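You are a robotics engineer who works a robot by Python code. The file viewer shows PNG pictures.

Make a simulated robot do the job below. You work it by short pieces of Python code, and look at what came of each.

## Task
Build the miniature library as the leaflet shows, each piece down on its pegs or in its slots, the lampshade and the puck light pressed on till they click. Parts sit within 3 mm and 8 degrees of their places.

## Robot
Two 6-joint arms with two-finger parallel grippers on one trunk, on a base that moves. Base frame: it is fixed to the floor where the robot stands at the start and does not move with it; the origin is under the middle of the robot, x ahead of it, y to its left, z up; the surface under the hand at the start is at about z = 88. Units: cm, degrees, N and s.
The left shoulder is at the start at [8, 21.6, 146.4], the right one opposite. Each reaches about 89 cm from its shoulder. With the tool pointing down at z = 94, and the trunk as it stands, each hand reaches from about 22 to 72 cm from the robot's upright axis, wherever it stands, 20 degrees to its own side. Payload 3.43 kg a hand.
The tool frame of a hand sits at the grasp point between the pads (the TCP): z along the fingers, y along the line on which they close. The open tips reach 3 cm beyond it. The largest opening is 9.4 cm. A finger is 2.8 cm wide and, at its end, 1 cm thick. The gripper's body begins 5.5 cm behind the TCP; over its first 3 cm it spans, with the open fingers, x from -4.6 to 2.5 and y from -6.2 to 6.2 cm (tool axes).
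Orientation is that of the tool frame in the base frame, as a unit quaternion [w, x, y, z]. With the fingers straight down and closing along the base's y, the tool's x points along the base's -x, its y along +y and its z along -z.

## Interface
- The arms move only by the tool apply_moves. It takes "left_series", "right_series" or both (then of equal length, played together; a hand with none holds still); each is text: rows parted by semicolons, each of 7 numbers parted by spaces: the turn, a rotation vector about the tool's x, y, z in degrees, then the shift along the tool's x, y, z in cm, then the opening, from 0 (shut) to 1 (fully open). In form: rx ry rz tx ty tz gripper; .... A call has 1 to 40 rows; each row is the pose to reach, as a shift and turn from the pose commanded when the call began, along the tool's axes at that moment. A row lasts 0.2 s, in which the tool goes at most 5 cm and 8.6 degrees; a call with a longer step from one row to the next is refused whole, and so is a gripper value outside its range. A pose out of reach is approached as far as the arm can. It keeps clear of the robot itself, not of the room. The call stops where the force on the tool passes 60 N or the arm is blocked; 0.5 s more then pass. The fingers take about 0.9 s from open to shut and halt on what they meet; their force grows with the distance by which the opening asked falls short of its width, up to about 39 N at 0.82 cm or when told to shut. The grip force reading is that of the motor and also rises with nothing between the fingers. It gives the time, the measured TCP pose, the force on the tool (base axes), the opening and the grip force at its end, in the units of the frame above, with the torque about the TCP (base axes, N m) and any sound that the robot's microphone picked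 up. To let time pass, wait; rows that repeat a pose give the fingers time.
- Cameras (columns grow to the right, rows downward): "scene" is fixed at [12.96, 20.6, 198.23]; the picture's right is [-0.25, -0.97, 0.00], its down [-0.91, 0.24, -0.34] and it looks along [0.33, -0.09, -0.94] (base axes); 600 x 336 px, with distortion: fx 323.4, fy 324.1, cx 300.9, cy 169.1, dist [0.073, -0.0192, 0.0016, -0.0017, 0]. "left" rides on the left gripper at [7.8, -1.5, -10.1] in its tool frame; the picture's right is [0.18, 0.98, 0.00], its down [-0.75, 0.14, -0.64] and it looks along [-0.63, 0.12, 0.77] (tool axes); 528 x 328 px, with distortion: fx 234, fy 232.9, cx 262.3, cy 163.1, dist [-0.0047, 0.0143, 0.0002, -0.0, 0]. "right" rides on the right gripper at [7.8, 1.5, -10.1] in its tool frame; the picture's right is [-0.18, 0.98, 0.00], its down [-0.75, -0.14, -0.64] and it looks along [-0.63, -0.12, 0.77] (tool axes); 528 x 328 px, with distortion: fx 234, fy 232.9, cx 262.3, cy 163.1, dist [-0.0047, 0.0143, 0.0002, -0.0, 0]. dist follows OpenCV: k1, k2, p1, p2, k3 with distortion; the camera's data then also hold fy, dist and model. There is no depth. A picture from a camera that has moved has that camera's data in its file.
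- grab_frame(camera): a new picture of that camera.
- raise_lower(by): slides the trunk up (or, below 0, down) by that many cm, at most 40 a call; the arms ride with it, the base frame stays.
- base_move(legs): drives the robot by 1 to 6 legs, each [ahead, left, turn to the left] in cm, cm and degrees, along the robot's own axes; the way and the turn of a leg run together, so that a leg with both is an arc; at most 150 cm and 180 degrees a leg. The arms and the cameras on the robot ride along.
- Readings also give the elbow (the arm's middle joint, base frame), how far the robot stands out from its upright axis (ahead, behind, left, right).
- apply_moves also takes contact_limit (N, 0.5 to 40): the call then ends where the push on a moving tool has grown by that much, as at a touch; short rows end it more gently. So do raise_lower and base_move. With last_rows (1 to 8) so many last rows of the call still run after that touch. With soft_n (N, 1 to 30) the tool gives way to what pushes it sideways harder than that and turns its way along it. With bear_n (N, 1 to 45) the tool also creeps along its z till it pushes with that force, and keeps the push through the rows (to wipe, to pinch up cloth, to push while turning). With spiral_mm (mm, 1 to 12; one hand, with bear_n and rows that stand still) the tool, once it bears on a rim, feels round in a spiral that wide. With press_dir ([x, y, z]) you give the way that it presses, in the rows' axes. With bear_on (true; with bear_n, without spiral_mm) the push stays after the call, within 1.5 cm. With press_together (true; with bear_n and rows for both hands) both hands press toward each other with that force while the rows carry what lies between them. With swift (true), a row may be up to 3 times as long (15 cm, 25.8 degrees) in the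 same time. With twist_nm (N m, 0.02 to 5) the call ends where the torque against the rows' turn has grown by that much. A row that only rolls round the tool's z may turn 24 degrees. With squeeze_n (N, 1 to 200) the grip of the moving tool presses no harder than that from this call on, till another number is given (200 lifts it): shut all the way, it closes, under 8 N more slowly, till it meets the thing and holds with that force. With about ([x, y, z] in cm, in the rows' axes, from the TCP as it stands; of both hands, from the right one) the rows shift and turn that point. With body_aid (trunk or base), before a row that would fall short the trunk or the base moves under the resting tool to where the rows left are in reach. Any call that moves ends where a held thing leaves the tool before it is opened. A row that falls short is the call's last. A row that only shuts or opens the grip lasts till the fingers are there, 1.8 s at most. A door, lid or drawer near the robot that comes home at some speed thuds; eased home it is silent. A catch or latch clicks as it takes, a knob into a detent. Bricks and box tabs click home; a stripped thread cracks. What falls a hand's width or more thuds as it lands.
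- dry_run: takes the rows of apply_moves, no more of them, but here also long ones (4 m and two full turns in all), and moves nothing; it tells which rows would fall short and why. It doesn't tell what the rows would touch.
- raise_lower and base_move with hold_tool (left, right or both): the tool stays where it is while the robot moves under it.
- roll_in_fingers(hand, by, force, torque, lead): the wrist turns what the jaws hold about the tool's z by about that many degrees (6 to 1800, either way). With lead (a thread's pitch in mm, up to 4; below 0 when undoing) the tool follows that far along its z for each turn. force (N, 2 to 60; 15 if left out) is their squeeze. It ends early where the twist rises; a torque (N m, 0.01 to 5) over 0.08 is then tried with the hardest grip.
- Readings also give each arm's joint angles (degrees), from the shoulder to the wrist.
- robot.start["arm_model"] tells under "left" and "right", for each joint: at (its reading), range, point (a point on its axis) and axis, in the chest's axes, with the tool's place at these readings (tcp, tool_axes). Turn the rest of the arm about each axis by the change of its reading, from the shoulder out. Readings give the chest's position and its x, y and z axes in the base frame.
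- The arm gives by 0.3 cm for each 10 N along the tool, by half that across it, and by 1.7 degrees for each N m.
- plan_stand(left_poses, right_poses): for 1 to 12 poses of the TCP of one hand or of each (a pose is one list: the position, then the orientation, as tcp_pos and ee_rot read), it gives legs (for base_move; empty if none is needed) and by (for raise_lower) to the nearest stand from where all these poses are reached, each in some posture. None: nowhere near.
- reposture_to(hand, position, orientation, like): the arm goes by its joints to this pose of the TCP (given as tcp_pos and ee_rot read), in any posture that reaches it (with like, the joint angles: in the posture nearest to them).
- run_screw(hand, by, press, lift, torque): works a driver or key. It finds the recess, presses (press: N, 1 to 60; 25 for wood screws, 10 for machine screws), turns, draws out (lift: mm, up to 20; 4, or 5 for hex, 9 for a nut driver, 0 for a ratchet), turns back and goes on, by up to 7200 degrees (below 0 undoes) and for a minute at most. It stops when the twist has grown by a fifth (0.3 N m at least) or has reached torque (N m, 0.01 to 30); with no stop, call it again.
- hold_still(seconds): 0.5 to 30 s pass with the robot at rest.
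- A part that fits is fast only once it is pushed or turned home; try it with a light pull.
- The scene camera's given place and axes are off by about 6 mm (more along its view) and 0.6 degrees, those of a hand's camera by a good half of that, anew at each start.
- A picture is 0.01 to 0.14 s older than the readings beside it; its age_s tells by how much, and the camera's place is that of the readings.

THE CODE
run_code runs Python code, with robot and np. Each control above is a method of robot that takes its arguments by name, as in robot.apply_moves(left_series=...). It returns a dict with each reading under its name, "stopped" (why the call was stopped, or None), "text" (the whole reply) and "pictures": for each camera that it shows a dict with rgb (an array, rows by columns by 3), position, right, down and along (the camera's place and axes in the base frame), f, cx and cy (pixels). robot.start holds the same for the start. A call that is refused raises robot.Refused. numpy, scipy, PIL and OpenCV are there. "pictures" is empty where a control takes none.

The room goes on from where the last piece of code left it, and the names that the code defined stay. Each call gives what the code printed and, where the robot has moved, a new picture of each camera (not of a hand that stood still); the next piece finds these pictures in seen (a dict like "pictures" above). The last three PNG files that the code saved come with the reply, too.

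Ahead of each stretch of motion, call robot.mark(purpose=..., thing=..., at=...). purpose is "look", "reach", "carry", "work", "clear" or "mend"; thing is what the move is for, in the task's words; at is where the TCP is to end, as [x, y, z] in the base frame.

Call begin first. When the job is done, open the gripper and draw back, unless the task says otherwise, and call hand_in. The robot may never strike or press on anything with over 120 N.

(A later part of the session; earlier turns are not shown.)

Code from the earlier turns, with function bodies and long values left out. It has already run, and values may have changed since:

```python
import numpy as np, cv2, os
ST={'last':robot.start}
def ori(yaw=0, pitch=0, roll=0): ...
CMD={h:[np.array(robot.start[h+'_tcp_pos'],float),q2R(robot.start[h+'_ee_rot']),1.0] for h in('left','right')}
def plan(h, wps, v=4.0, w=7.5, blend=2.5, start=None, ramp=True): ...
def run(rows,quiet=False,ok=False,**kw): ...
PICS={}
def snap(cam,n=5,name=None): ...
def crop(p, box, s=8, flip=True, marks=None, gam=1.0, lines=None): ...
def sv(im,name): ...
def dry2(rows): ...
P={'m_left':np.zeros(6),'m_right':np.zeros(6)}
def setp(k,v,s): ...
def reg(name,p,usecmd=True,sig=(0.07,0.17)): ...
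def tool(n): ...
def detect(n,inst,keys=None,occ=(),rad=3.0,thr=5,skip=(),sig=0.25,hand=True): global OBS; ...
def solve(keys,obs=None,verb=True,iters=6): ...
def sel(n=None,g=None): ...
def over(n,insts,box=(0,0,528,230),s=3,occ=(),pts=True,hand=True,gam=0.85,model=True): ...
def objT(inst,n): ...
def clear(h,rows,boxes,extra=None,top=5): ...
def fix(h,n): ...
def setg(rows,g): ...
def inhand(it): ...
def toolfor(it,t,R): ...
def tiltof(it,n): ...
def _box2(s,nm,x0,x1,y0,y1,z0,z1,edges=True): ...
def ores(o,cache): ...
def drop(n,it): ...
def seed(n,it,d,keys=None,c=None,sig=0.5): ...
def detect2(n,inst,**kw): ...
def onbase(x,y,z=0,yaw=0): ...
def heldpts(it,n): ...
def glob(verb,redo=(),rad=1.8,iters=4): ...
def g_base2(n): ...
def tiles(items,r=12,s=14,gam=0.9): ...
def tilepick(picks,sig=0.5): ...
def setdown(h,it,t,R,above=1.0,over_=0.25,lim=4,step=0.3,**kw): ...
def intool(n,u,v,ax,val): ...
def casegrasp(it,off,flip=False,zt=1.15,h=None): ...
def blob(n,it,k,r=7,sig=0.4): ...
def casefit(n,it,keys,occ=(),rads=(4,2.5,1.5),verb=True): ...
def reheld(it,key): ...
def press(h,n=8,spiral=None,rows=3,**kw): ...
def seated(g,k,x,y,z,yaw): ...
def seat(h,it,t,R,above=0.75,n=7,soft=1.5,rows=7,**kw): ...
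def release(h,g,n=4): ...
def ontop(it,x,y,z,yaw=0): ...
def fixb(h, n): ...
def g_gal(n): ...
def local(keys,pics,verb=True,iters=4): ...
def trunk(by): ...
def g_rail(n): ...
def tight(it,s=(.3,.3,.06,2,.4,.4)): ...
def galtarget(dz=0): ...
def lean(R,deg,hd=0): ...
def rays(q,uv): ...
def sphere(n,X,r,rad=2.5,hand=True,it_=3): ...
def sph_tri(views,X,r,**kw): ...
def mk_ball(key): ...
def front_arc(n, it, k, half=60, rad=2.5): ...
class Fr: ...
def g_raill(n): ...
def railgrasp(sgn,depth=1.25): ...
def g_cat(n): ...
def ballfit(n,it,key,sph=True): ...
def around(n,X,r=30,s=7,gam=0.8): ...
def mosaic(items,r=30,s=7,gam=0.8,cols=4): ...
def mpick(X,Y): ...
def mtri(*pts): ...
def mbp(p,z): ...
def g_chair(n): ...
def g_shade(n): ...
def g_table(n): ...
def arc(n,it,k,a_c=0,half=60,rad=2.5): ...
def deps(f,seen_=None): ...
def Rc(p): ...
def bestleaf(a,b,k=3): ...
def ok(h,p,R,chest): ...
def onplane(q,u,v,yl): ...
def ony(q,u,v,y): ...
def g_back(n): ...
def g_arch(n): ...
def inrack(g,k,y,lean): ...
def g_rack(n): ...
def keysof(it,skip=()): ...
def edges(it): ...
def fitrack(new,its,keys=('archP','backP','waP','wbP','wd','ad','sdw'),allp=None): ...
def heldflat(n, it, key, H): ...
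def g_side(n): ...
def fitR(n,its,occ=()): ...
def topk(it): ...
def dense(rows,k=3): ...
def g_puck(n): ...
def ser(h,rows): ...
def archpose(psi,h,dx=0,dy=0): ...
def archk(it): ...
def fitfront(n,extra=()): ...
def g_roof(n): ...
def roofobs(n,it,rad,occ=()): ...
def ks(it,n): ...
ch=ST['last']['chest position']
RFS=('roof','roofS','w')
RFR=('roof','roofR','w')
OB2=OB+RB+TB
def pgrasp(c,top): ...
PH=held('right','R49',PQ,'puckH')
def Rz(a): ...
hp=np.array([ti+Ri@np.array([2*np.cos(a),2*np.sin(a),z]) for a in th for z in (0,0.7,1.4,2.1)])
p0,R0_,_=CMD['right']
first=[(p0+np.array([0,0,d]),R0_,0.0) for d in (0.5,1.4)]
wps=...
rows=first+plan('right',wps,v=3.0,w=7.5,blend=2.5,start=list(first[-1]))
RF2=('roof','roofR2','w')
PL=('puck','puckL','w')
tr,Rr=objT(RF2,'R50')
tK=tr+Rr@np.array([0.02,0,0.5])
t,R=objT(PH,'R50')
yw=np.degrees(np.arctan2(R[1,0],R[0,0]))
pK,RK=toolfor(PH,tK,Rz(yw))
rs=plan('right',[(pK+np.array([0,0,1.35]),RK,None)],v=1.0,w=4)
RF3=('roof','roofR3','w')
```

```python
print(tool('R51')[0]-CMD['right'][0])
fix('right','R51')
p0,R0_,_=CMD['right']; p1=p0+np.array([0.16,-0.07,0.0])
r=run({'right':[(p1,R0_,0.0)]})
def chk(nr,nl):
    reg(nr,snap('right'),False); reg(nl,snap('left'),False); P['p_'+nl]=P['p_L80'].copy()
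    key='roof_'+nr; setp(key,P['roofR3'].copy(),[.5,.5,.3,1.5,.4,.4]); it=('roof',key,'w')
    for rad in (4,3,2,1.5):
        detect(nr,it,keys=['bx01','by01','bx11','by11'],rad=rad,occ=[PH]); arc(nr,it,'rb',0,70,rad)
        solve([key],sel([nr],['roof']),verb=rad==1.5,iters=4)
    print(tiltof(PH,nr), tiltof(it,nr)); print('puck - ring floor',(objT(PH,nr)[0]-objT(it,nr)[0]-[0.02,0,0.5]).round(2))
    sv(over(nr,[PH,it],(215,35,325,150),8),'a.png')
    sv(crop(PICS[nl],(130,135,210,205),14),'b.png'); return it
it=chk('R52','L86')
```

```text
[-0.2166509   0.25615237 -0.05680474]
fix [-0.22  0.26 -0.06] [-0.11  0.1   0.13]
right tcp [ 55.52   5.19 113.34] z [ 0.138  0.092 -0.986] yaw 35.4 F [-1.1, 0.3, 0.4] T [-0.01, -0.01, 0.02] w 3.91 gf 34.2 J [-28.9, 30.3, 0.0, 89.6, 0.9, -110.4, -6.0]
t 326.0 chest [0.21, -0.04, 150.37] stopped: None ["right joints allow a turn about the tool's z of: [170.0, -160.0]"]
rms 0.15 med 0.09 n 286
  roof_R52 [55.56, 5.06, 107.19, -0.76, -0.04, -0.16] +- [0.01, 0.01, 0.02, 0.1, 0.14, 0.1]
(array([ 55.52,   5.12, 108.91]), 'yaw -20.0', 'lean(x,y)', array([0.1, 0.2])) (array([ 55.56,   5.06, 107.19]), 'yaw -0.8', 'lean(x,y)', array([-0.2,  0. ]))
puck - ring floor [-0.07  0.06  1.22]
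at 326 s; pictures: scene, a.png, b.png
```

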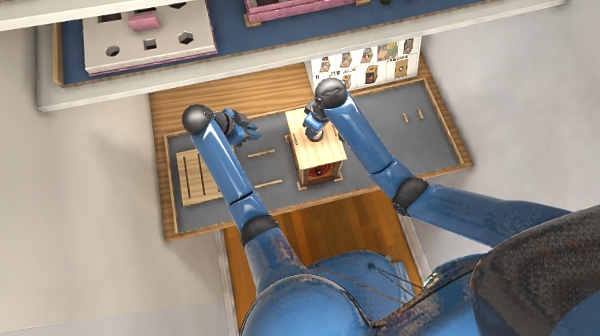

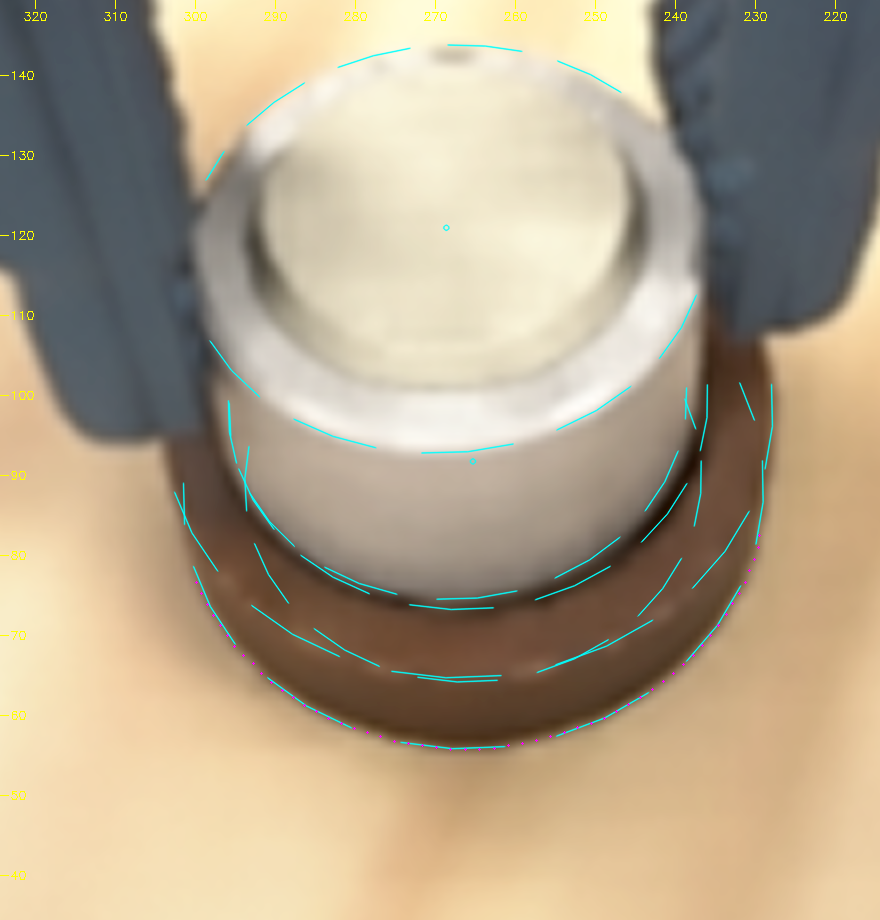

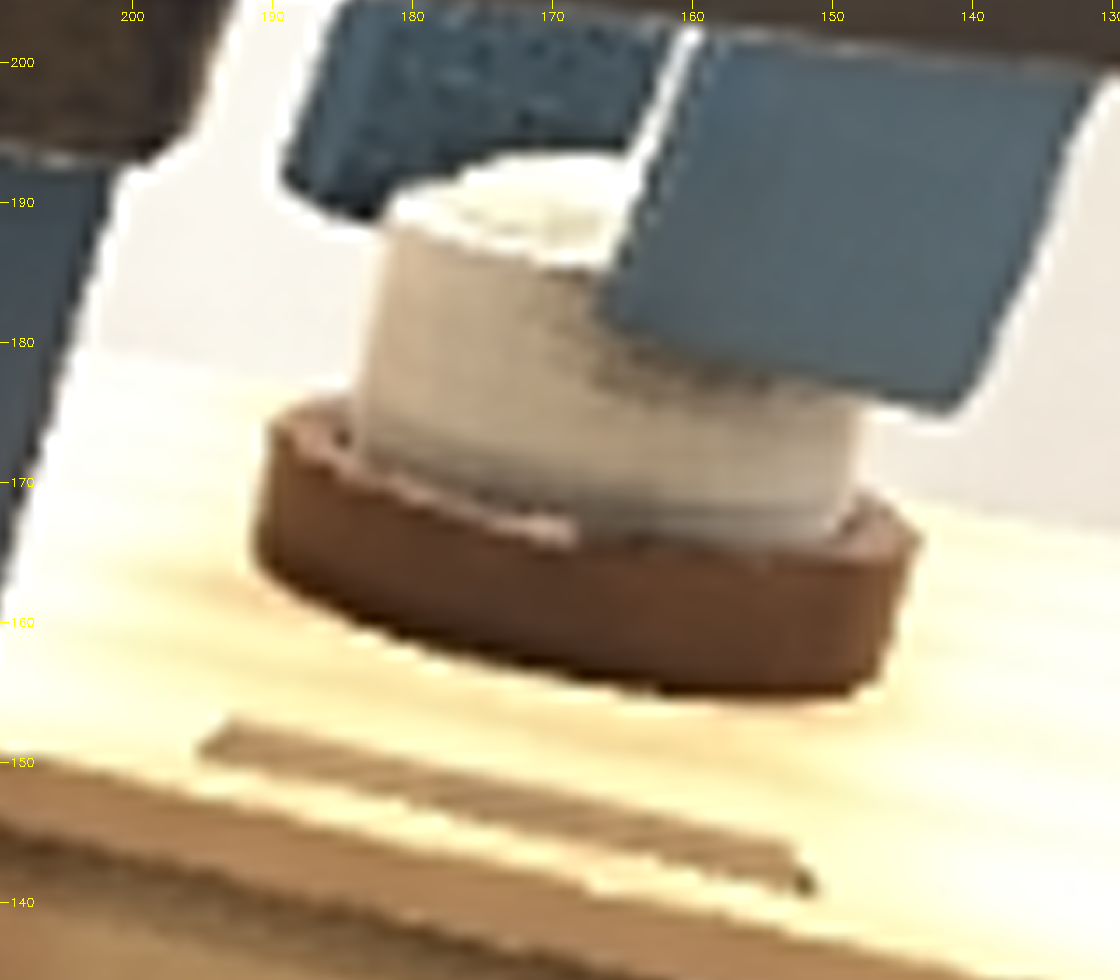

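```python
fix('right','R52')
p0,R0_,_=CMD['right']; p1=p0+np.array([0.05,-0.07,0.0])
robot.mark(purpose='work',thing='puck light',at=[55.55,5.0,112.1])
dn=[float(x) for x in R0_.inv().apply([0,0,-1.])]
r=run({'right':[(p1,R0_,0.0)]*10},bear_n=4.5,soft_n=1.5,press_dir=dn,ok=True)
it=chk('R53','L87')
```

```text
fix [-0.    0.07  0.02] [-0.07 -0.04  0.01]
right tcp [ 55.58   4.98 113.25] z [ 0.138  0.092 -0.986] yaw 35.4 F [0.1, -0.4, 4.9] T [0.03, 0.03, 0.01] w 3.91 gf 34.9 J [-28.7, 30.2, 0.0, 89.3, 0.9, -110.0, -6.1]
t 328.2 chest [0.21, 0.0, 150.4] stopped: None ["right joints allow a turn about the tool's z of: [170.0, -160.0]"]
rms 0.16 med 0.08 n 280
  roof_R53 [55.61, 5.01, 107.1, -0.77, -0.03, -0.13] +- [0.01, 0.01, 0.02, 0.1, 0.14, 0.1]
(array([ 55.57,   4.97, 108.71]), 'yaw -20.0', 'lean(x,y)', array([0. , 0.1])) (array([ 55.61,   5.01, 107.1 ]), 'yaw -0.8', 'lean(x,y)', array([-0.1,  0. ]))
puck - ring floor [-0.06 -0.04  1.11]
at 328 s; pictures: scene, a.png, b.png
```

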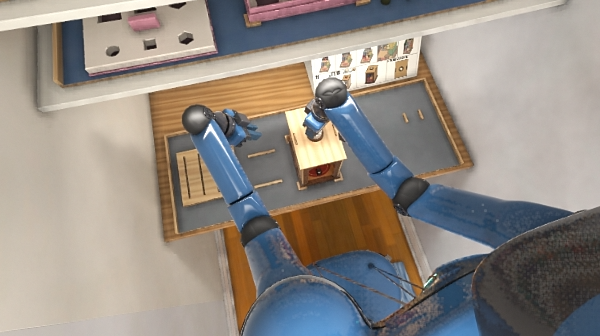

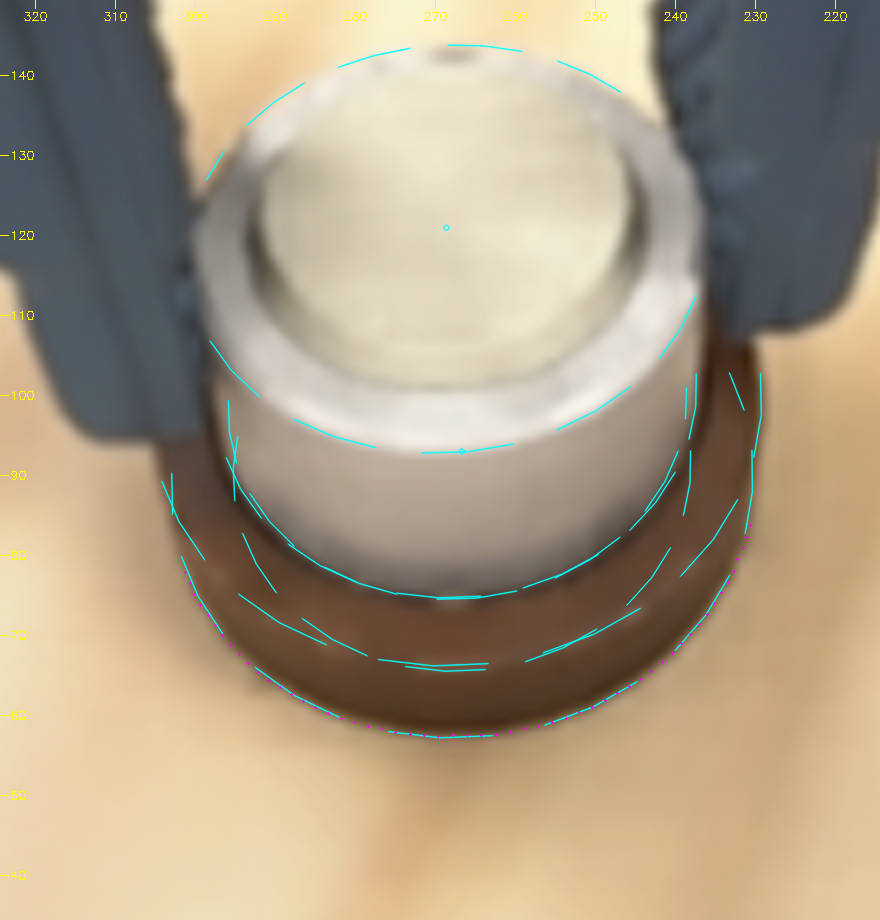

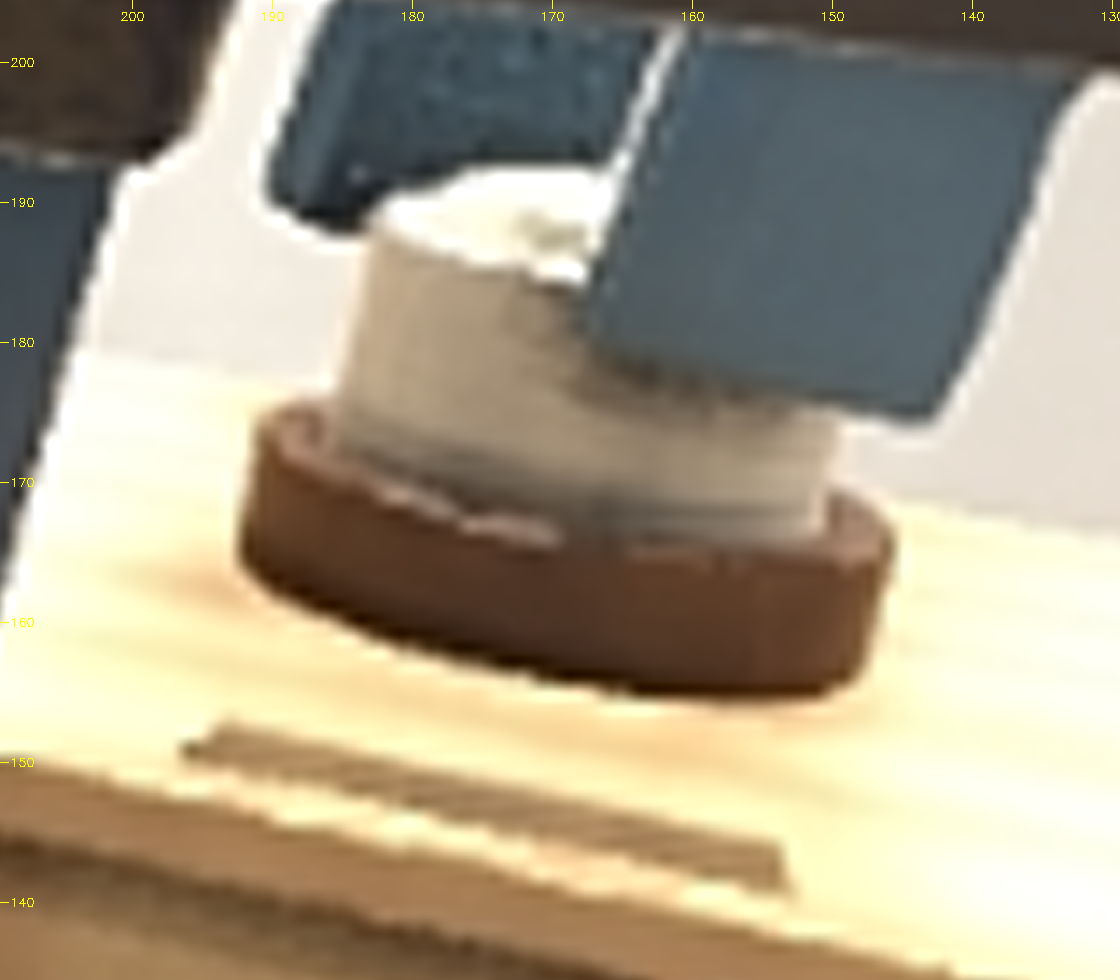

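```python
fixb('right','R53')
p0,R0_,_=CMD['right']; d=np.array([0.86,-0.5,0])
dn=[float(x) for x in R0_.inv().apply([0,0,-1.])]
rs=[(p0+d*s,R0_,0.0) for s in (0.04,0.08,0.12,0.16,0.19,0.19,0.19,0.19,0.19,0.19)]
r=run({'right':rs},bear_n=3.5,soft_n=2.5,press_dir=dn,ok=True)
it=chk('R54','L88')
```

```text
fix [-0.06 -0.04 -0.04] [ 0.03 -0.02 -0.02]
right tcp [ 55.62   4.96 113.25] z [ 0.138  0.092 -0.986] yaw 35.4 F [-2.5, 1.0, 4.0] T [-0.03, 0.02, 0.02] w 3.91 gf 34.6 J [-28.6, 30.4, 0.0, 89.1, 1.0, -110.0, -6.2]
t 330.4 chest [0.03, -0.02, 150.5] stopped: None ["right joints allow a turn about the tool's z of: [170.0, -160.0]"]
rms 0.16 med 0.09 n 281
  roof_R54 [55.6, 4.95, 107.15, -0.82, 0.01, -0.13] +- [0.01, 0.01, 0.02, 0.1, 0.14, 0.1]
(array([ 55.56,   4.91, 108.77]), 'yaw -20.0', 'lean(x,y)', array([0.1, 0.1])) (array([ 55.6 ,   4.95, 107.15]), 'yaw -0.8', 'lean(x,y)', array([-0.1, -0. ]))
puck - ring floor [-0.06 -0.04  1.11]
at 330 s; pictures: scene, a.png, b.png
```

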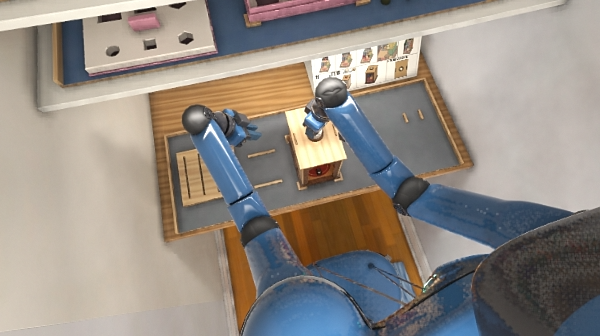

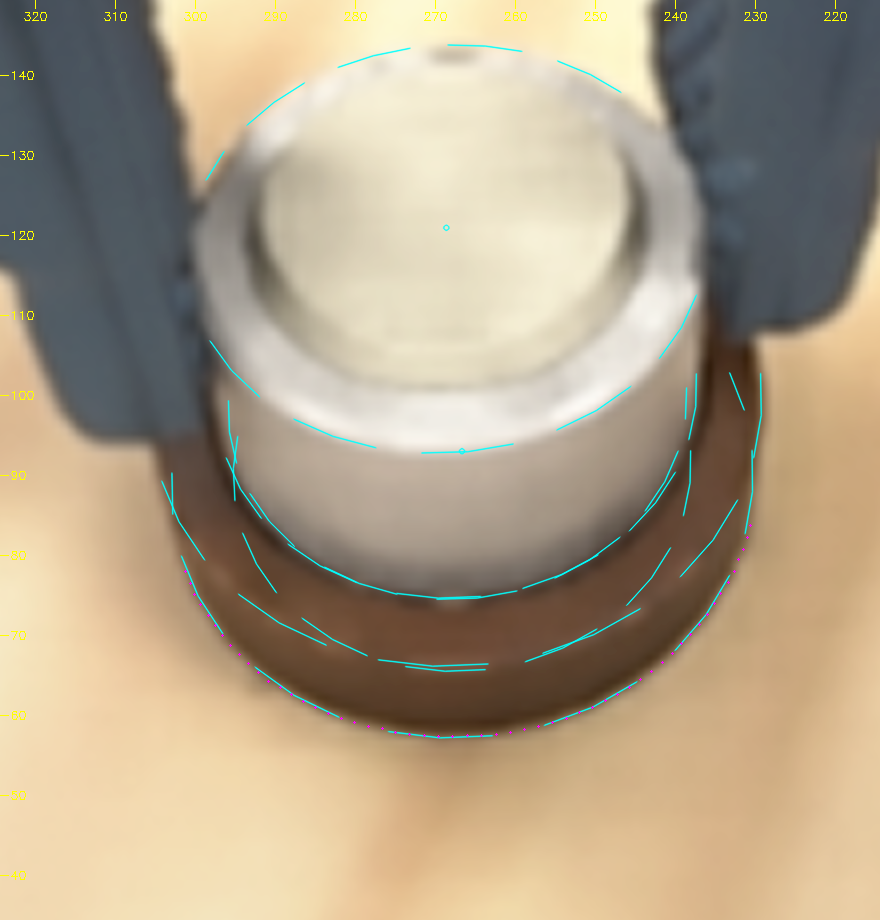

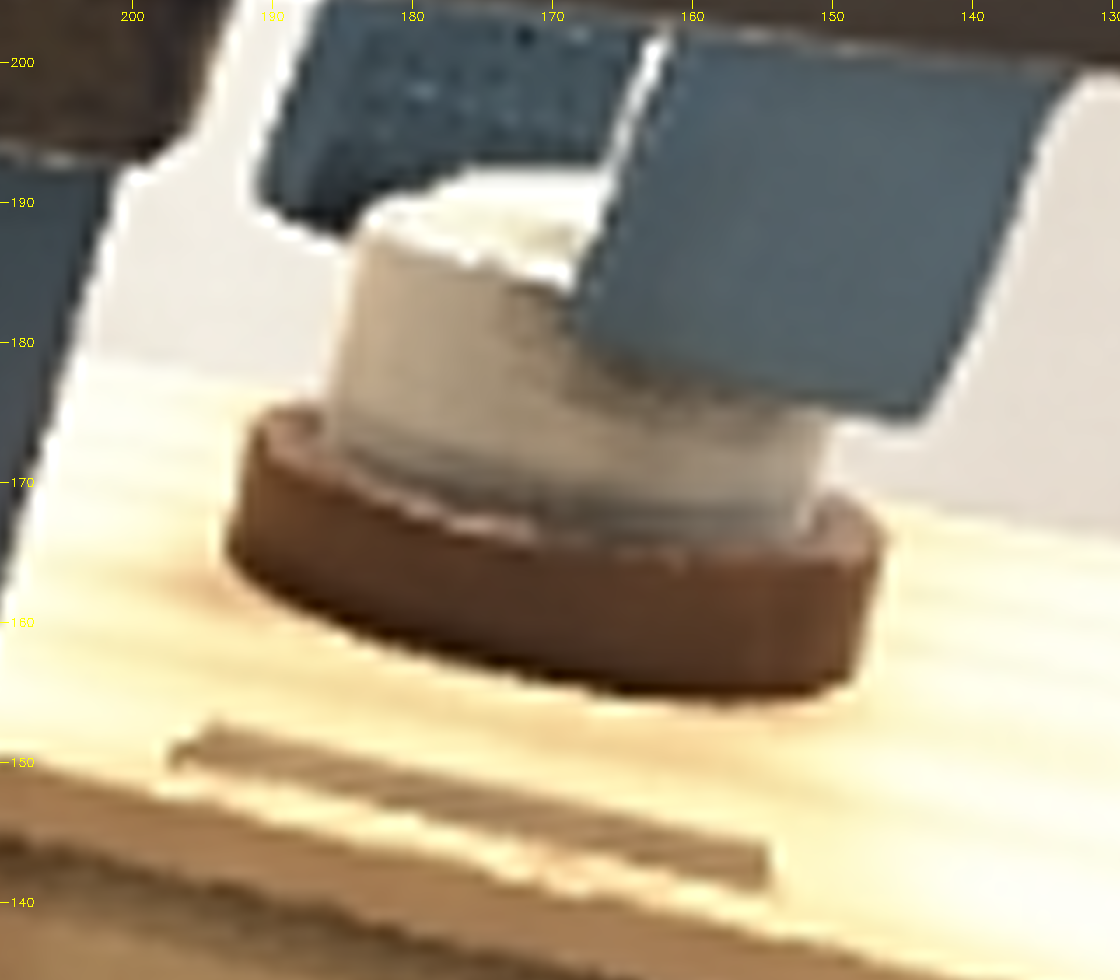

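```python
fixb('right','R54')
p0,R0_,_=CMD['right']
dn=[float(x) for x in R0_.inv().apply([0,0,-1.])]
rs=[(p0-d*s,R0_,0.0) for s in (0.07,0.13)+(0.13,)*7]
r=run({'right':rs},bear_n=14,soft_n=2.0,press_dir=dn,ok=True)
print(r['text'][-600:])
it=chk('R55','L89')
```

```text
fix [-0.1  -0.09  0.01] [ 0.05  0.09 -0.02]
right tcp [ 55.59   4.99 113.23] z [ 0.142  0.091 -0.986] yaw 35.4 F [-1.1, 0.0, 13.8] T [-0.06, -0.14, -0.02] w 3.91 gf 34.3 J [-28.8, 30.3, 0.0, 89.0, 0.6, -109.7, -6.1]
t 332.4 chest [-0.01, -0.04, 150.43] stopped: None ["right joints allow a turn about the tool's z of: [170.0, -160.0]"]
 -0.303, 0.949, 0.022]
right_contact_force: [-1.1, 0.0, 13.8]
right_mean force: [-0.7, -0.96, 13.78]
right_wrist_torque: [-0.06, -0.14, -0.02]
right_gripper_width: 3.91
right_grip_force: 34.3
right_joint angles: [-28.8, 30.3, 0.0, 89.0, 0.6, -109.7, -6.1]
right_elbow: [27.04, -11.01, 120.94]
right joints allow a turn about the tool's z of: [170.0, -160.0]
trunk travel left (down, up): [-83.6, 0.4]
robot x, y, heading: [0.19, 0.02, 0.2]
stands out: [64.1, 33.3, 40.3, 31.1]
chest position: [-0.01, -0.04, 150.43]
chest axes: [[1.0, 0.0031, 0.0013], [-0.0031, 1.0, 0.0002], [-0.0013, -0.0002, 1.0]]
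rms 0.15 med 0.09 n 284
  roof_R55 [55.62, 5.04, 107.08, -0.85, 0.1, -0.13] +- [0.01, 0.01, 0.02, 0.1, 0.14, 0.1]
(array([ 55.58,   5.  , 108.68]), 'yaw -20.0', 'lean(x,y)', array([-0.2,  0.2])) (array([ 55.62,   5.04, 107.08]), 'yaw -0.8', 'lean(x,y)', array([-0.1, -0.1]))
puck - ring floor [-0.06 -0.04  1.1 ]
at 332 s; pictures: scene, a.png, b.png
```

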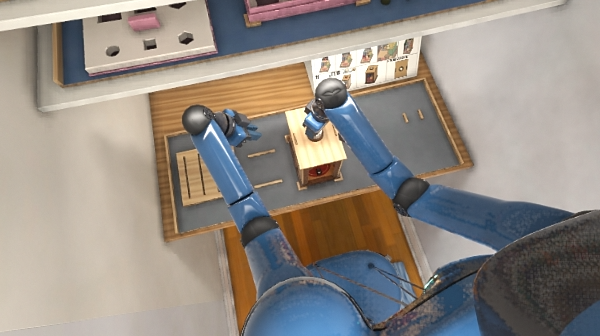

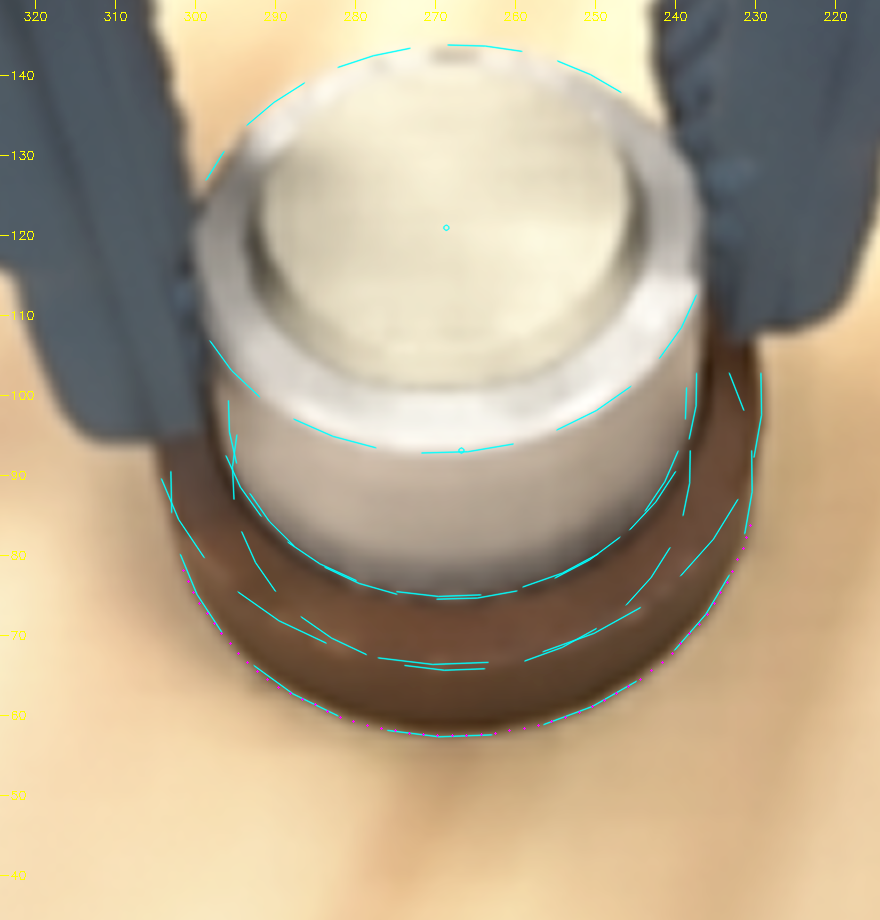

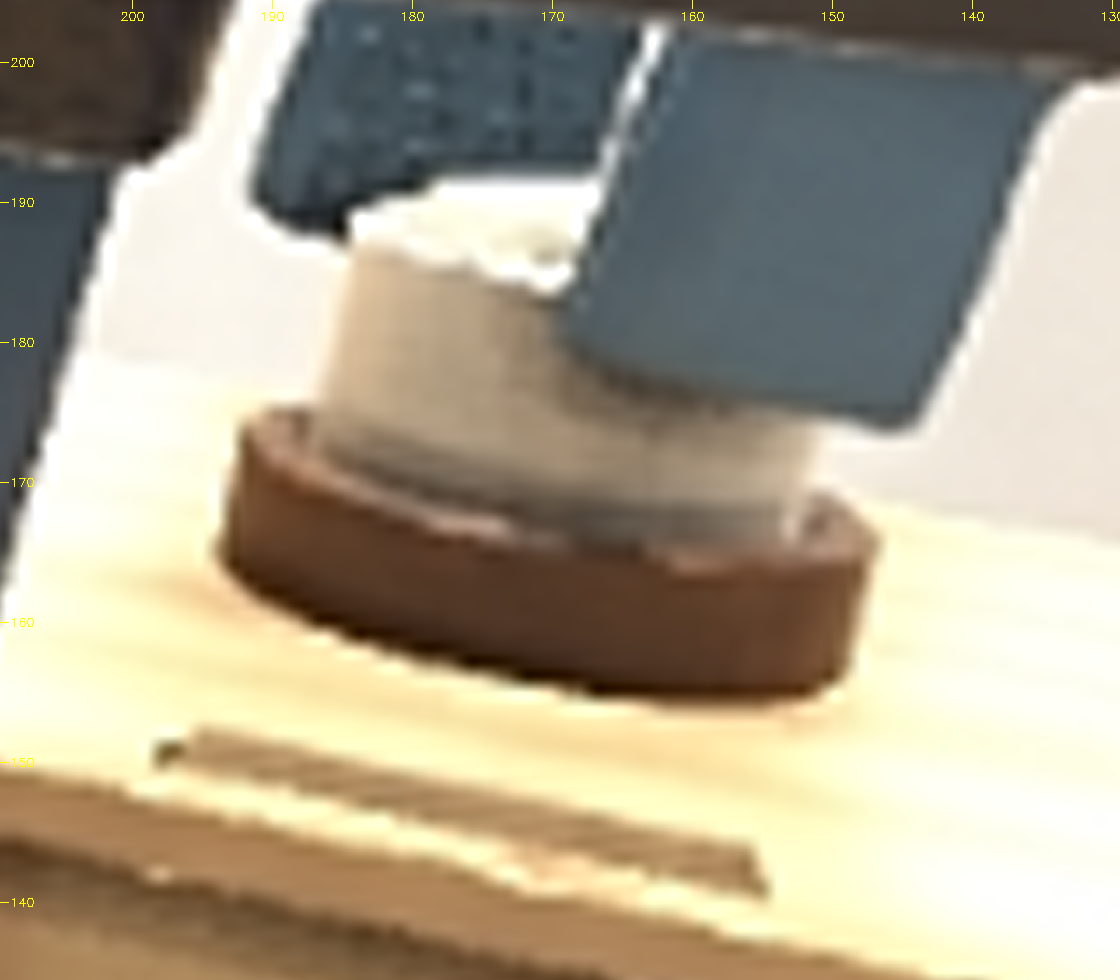

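```python
import linecache
ks_=[k for k in linecache.cache if str(k).startswith('code')]
print(len(ks_))
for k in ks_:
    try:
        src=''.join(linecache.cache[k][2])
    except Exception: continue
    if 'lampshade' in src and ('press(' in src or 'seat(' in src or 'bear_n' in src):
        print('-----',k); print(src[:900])
print([k for k in ST])
sv(crop(PICS['R46'],(220,65,320,165),9,gam=0.55),'a.png')
sv(crop(PICS['R50'],(220,35,320,135),9,gam=0.55),'b.png')
sv(crop(PICS['R55'],(220,45,320,145),9,gam=0.55),'c.png')
```

```text
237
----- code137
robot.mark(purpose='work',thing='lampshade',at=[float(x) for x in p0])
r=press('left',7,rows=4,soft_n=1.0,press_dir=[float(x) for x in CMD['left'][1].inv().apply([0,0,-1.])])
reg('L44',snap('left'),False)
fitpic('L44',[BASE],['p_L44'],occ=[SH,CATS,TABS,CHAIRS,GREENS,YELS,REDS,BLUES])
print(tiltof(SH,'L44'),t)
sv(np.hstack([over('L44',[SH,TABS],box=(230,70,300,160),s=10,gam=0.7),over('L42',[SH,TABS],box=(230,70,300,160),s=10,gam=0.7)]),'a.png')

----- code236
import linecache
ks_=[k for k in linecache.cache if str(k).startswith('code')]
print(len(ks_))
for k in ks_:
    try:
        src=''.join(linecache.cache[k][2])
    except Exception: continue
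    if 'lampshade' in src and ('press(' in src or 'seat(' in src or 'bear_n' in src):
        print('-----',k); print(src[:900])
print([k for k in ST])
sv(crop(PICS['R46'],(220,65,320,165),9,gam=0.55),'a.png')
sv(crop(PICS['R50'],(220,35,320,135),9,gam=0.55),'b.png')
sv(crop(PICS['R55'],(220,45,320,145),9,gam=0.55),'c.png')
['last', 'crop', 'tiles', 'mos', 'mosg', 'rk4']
at 332 s; pictures: a.png, b.png, c.png
```

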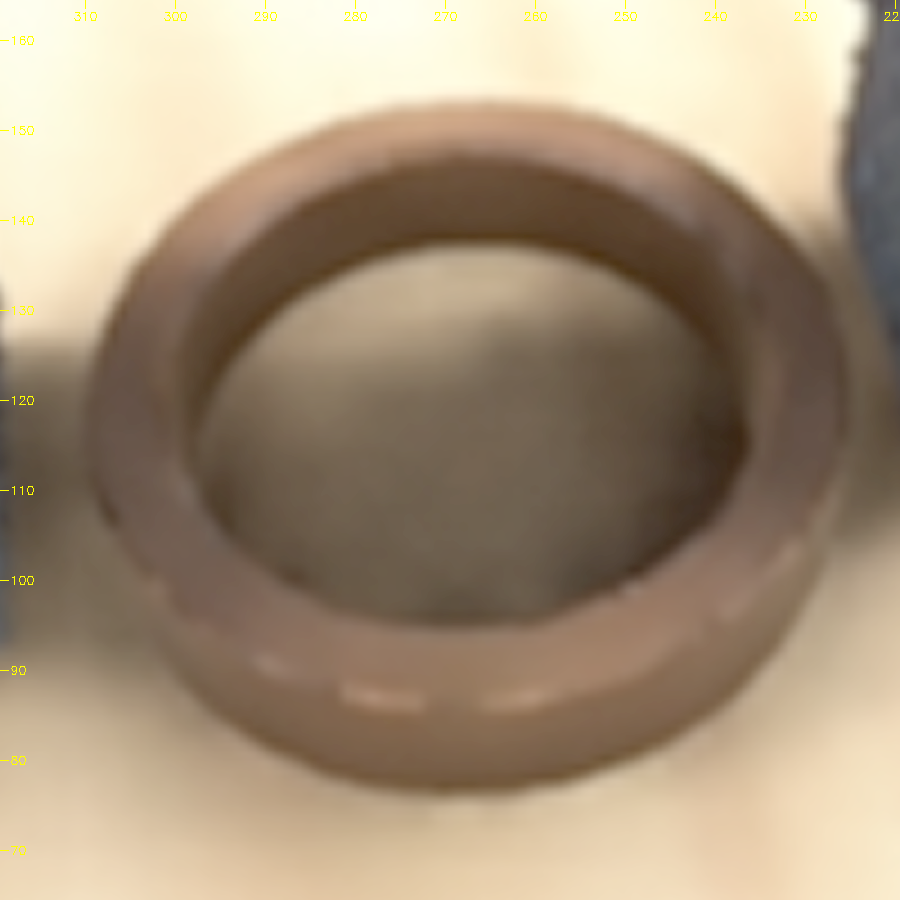

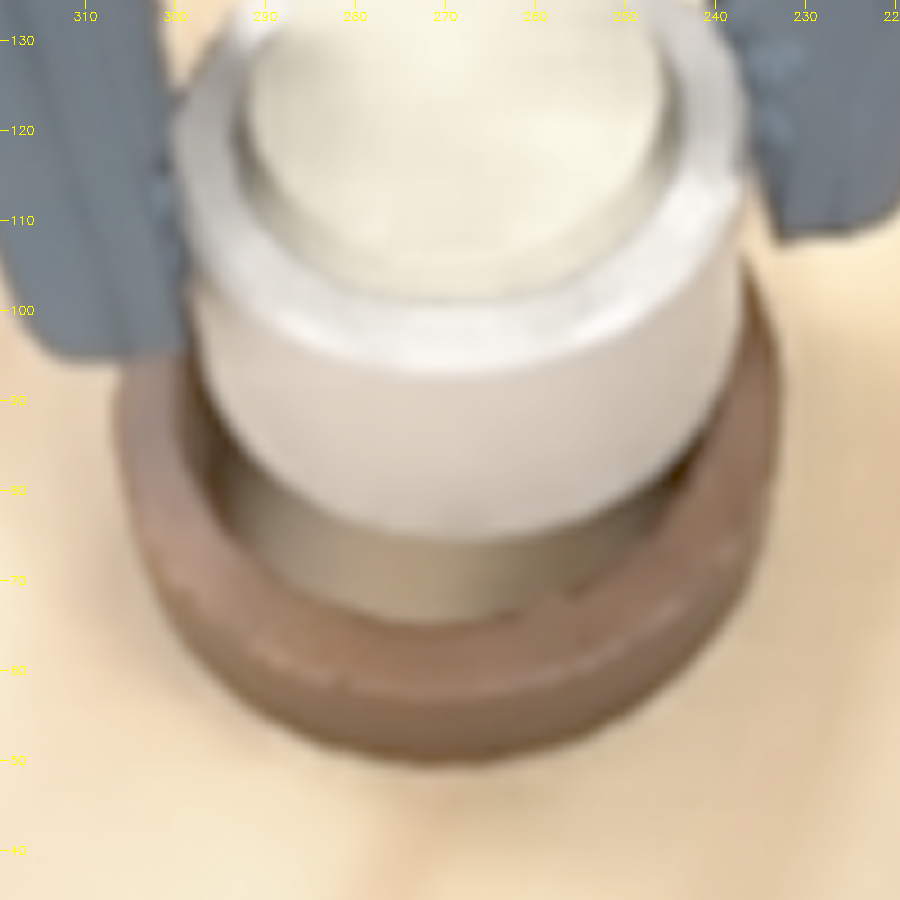

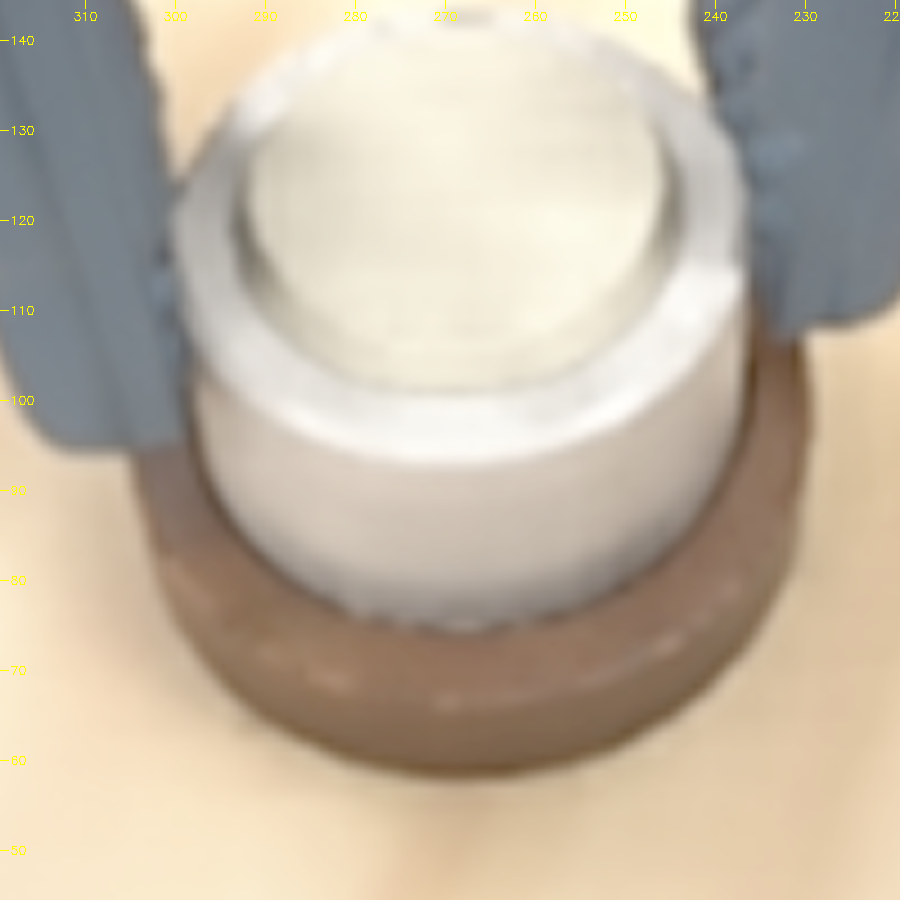

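```python
fixb('right','R55')
p0,R0_,_=CMD['right']
dn=[float(x) for x in R0_.inv().apply([0,0,-1.])]
r=run({'right':[(p0,R0_,0.0)]*7},bear_n=25,soft_n=1.5,press_dir=dn,ok=True)
print(r['text'][:900])
it=chk('R56','L90')
```

```text
fix [-0.07 -0.02 -0.06] [ 0.    0.02 -0.02]
right tcp [ 55.62   4.96 112.23] z [ 0.142  0.093 -0.985] yaw 35.3 F [-0.4, -0.4, 21.4] T [0.02, 0.05, 0.01] w 3.91 gf 34.6 J [-28.7, 29.8, 0.0, 88.0, 0.9, -108.1, -6.2]
t 334.0 chest [-0.03, 0.07, 150.47] stopped: None ["right joints allow a turn about the tool's z of: [170.0, -160.0]", 'heard: snap']
clock: 334.0
left_tcp_pos: [59.86, 24.04, 111.2]
left_ee_rot: [0.227, 0.585, 0.759, -0.172]
left_contact_force: [-0.2, 0.2, -0.4]
left_mean force: [-0.07, -0.01, 0.04]
left_wrist_torque: [-0.04, 0.0, -0.01]
left_gripper_width: 1.71
left_grip_force: 0.0
left_joint angles: [15.1, 27.2, 0.0, 84.6, 35.1, -108.3, -78.1]
left_elbow: [27.18, 26.63, 120.1]
right_tcp_pos: [55.62, 4.96, 112.23]
right_ee_rot: [0.082, -0.302, 0.949, 0.023]
right_contact_force: [-0.4, -0.4, 21.4]
right_mean force: [-0.52, -1.2, 17.18]
right_wrist_torque: [0.02, 0.05, 0.01]
right_gripper_width: 3.91
right_grip_force: 34.6
right_joint angles: [-28.7, 29.8, 0.0, 88.0, 0.9, -108.1, -6.2]
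right_elbow: [26.89, -11.27, 120.85]
right joints allow a turn about the tool's z of: [170.0, -160.0]
trunk travel left (down, up): [-83.6, 0.4]
robot x, y, heading: [0.19, 0.01, 0.2]
stands out: [64.0, 33.3, 40.3, 31.1]
chest position: 
rms 0.16 med 0.10 n 251
  roof_R56 [55.66, 5.05, 107.07, -0.82, 0.05, -0.07] +- [0.01, 0.01, 0.01, 0.11, 0.14, 0.1]
(array([ 55.62,   5.01, 107.66]), 'yaw -20.1', 'lean(x,y)', array([-0.1,  0. ])) (array([ 55.66,   5.05, 107.07]), 'yaw -0.8', 'lean(x,y)', array([-0.1, -0.1]))
puck - ring floor [-0.06 -0.04  0.09]
at 334 s; pictures: scene, right, a.png, b.png
```

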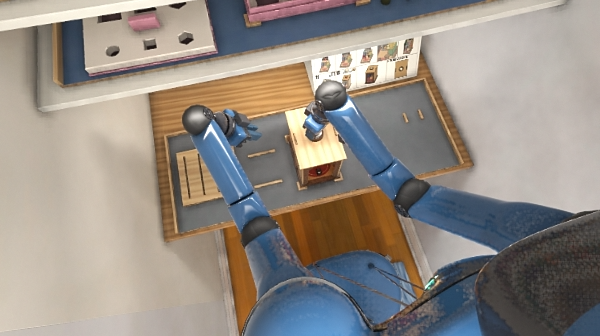

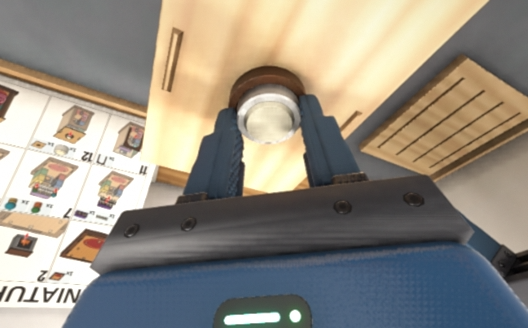

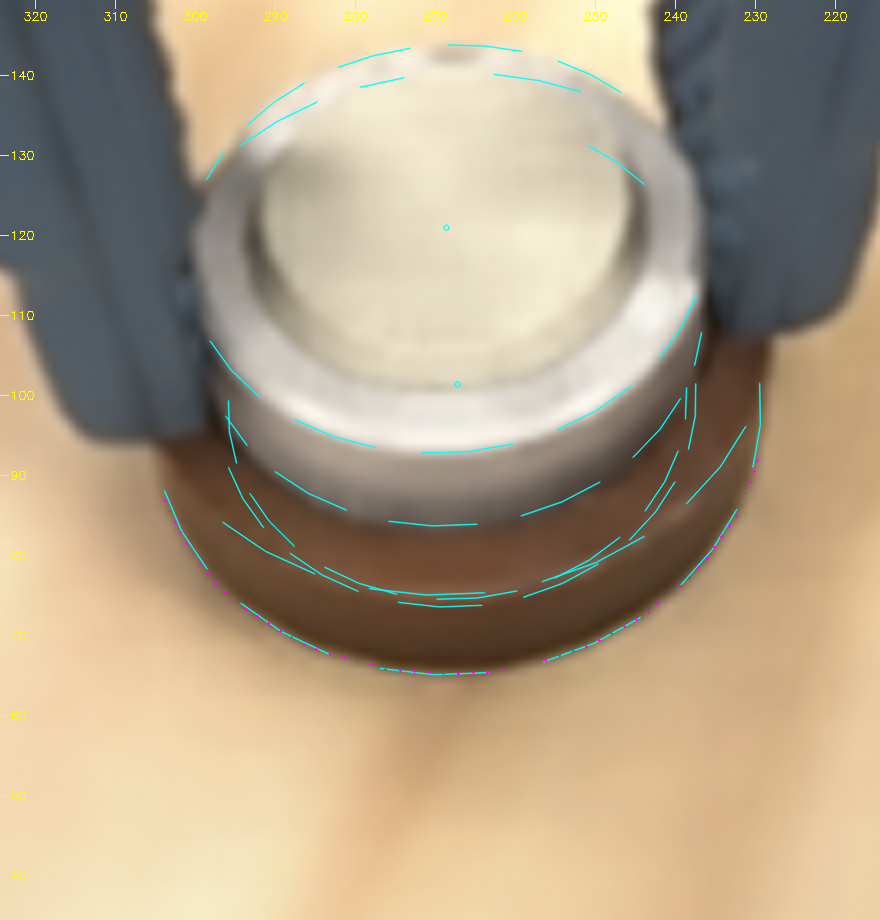

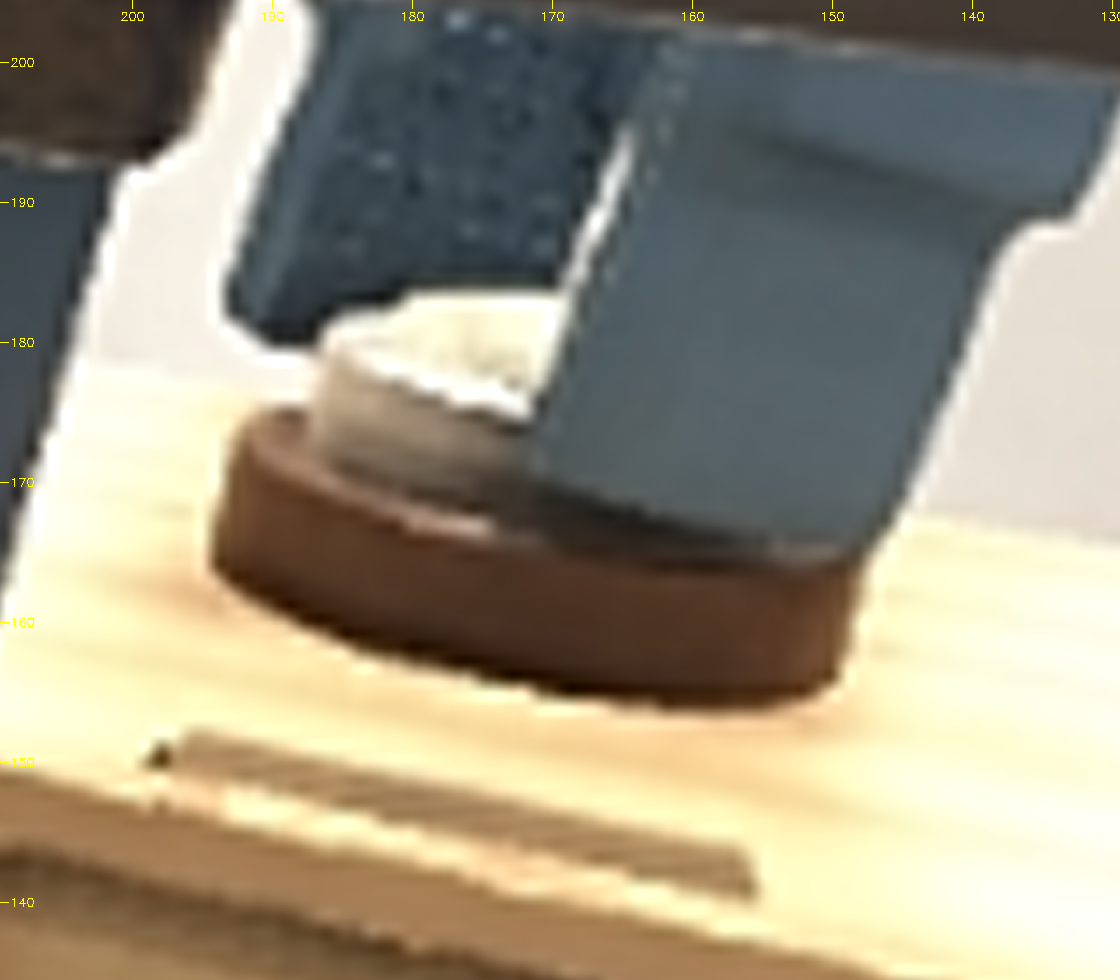

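```python
fixb('right','R56')
p0,R0_,_=CMD['right']; pa=tool('R56')[0]; print(p0,pa)
zz=pa[2]-p0[2]
robot.mark(purpose='work',thing='puck light',at=[float(x) for x in pa+[0,0,0.25]])
r=run({'right':[(p0+[0,0,z],R0_,0.0) for z in (zz*0.5,zz,zz+0.15,zz+0.25)]},ok=True)
it=chk('R57','L91')
sv(np.vstack([crop(PICS[n],(20,95,220,185),6) for n in ('L90','L91')]),'c.png')
```

```text
fix [-0.05  0.01 -0.08] [0.06 0.05 0.02]
[ 55.56538819   4.96860998 111.44451659] [ 55.56538819   4.96860998 112.15071659]
right tcp [ 55.63   4.97 112.23] z [ 0.139  0.09  -0.986] yaw 35.4 F [0.6, -0.8, 5.1] T [0.12, -0.06, 0.02] w 3.91 gf 34.6 J [-28.7, 29.8, 0.0, 88.2, 0.9, -108.5, -6.1]
t 334.9 chest [0.11, 0.1, 150.41] stopped: None ["right joints allow a turn about the tool's z of: [170.0, -160.0]"]
rms 0.16 med 0.09 n 249
  roof_R57 [55.62, 4.94, 107.13, -0.76, -0.1, -0.08] +- [0.01, 0.01, 0.01, 0.11, 0.14, 0.1]
(array([ 55.58,   4.9 , 107.71]), 'yaw -20.0', 'lean(x,y)', array([0.1, 0.3])) (array([ 55.62,   4.94, 107.13]), 'yaw -0.8', 'lean(x,y)', array([-0.1,  0.1]))
puck - ring floor [-0.06 -0.04  0.08]
at 335 s; pictures: scene, a.png, b.png, c.png
```

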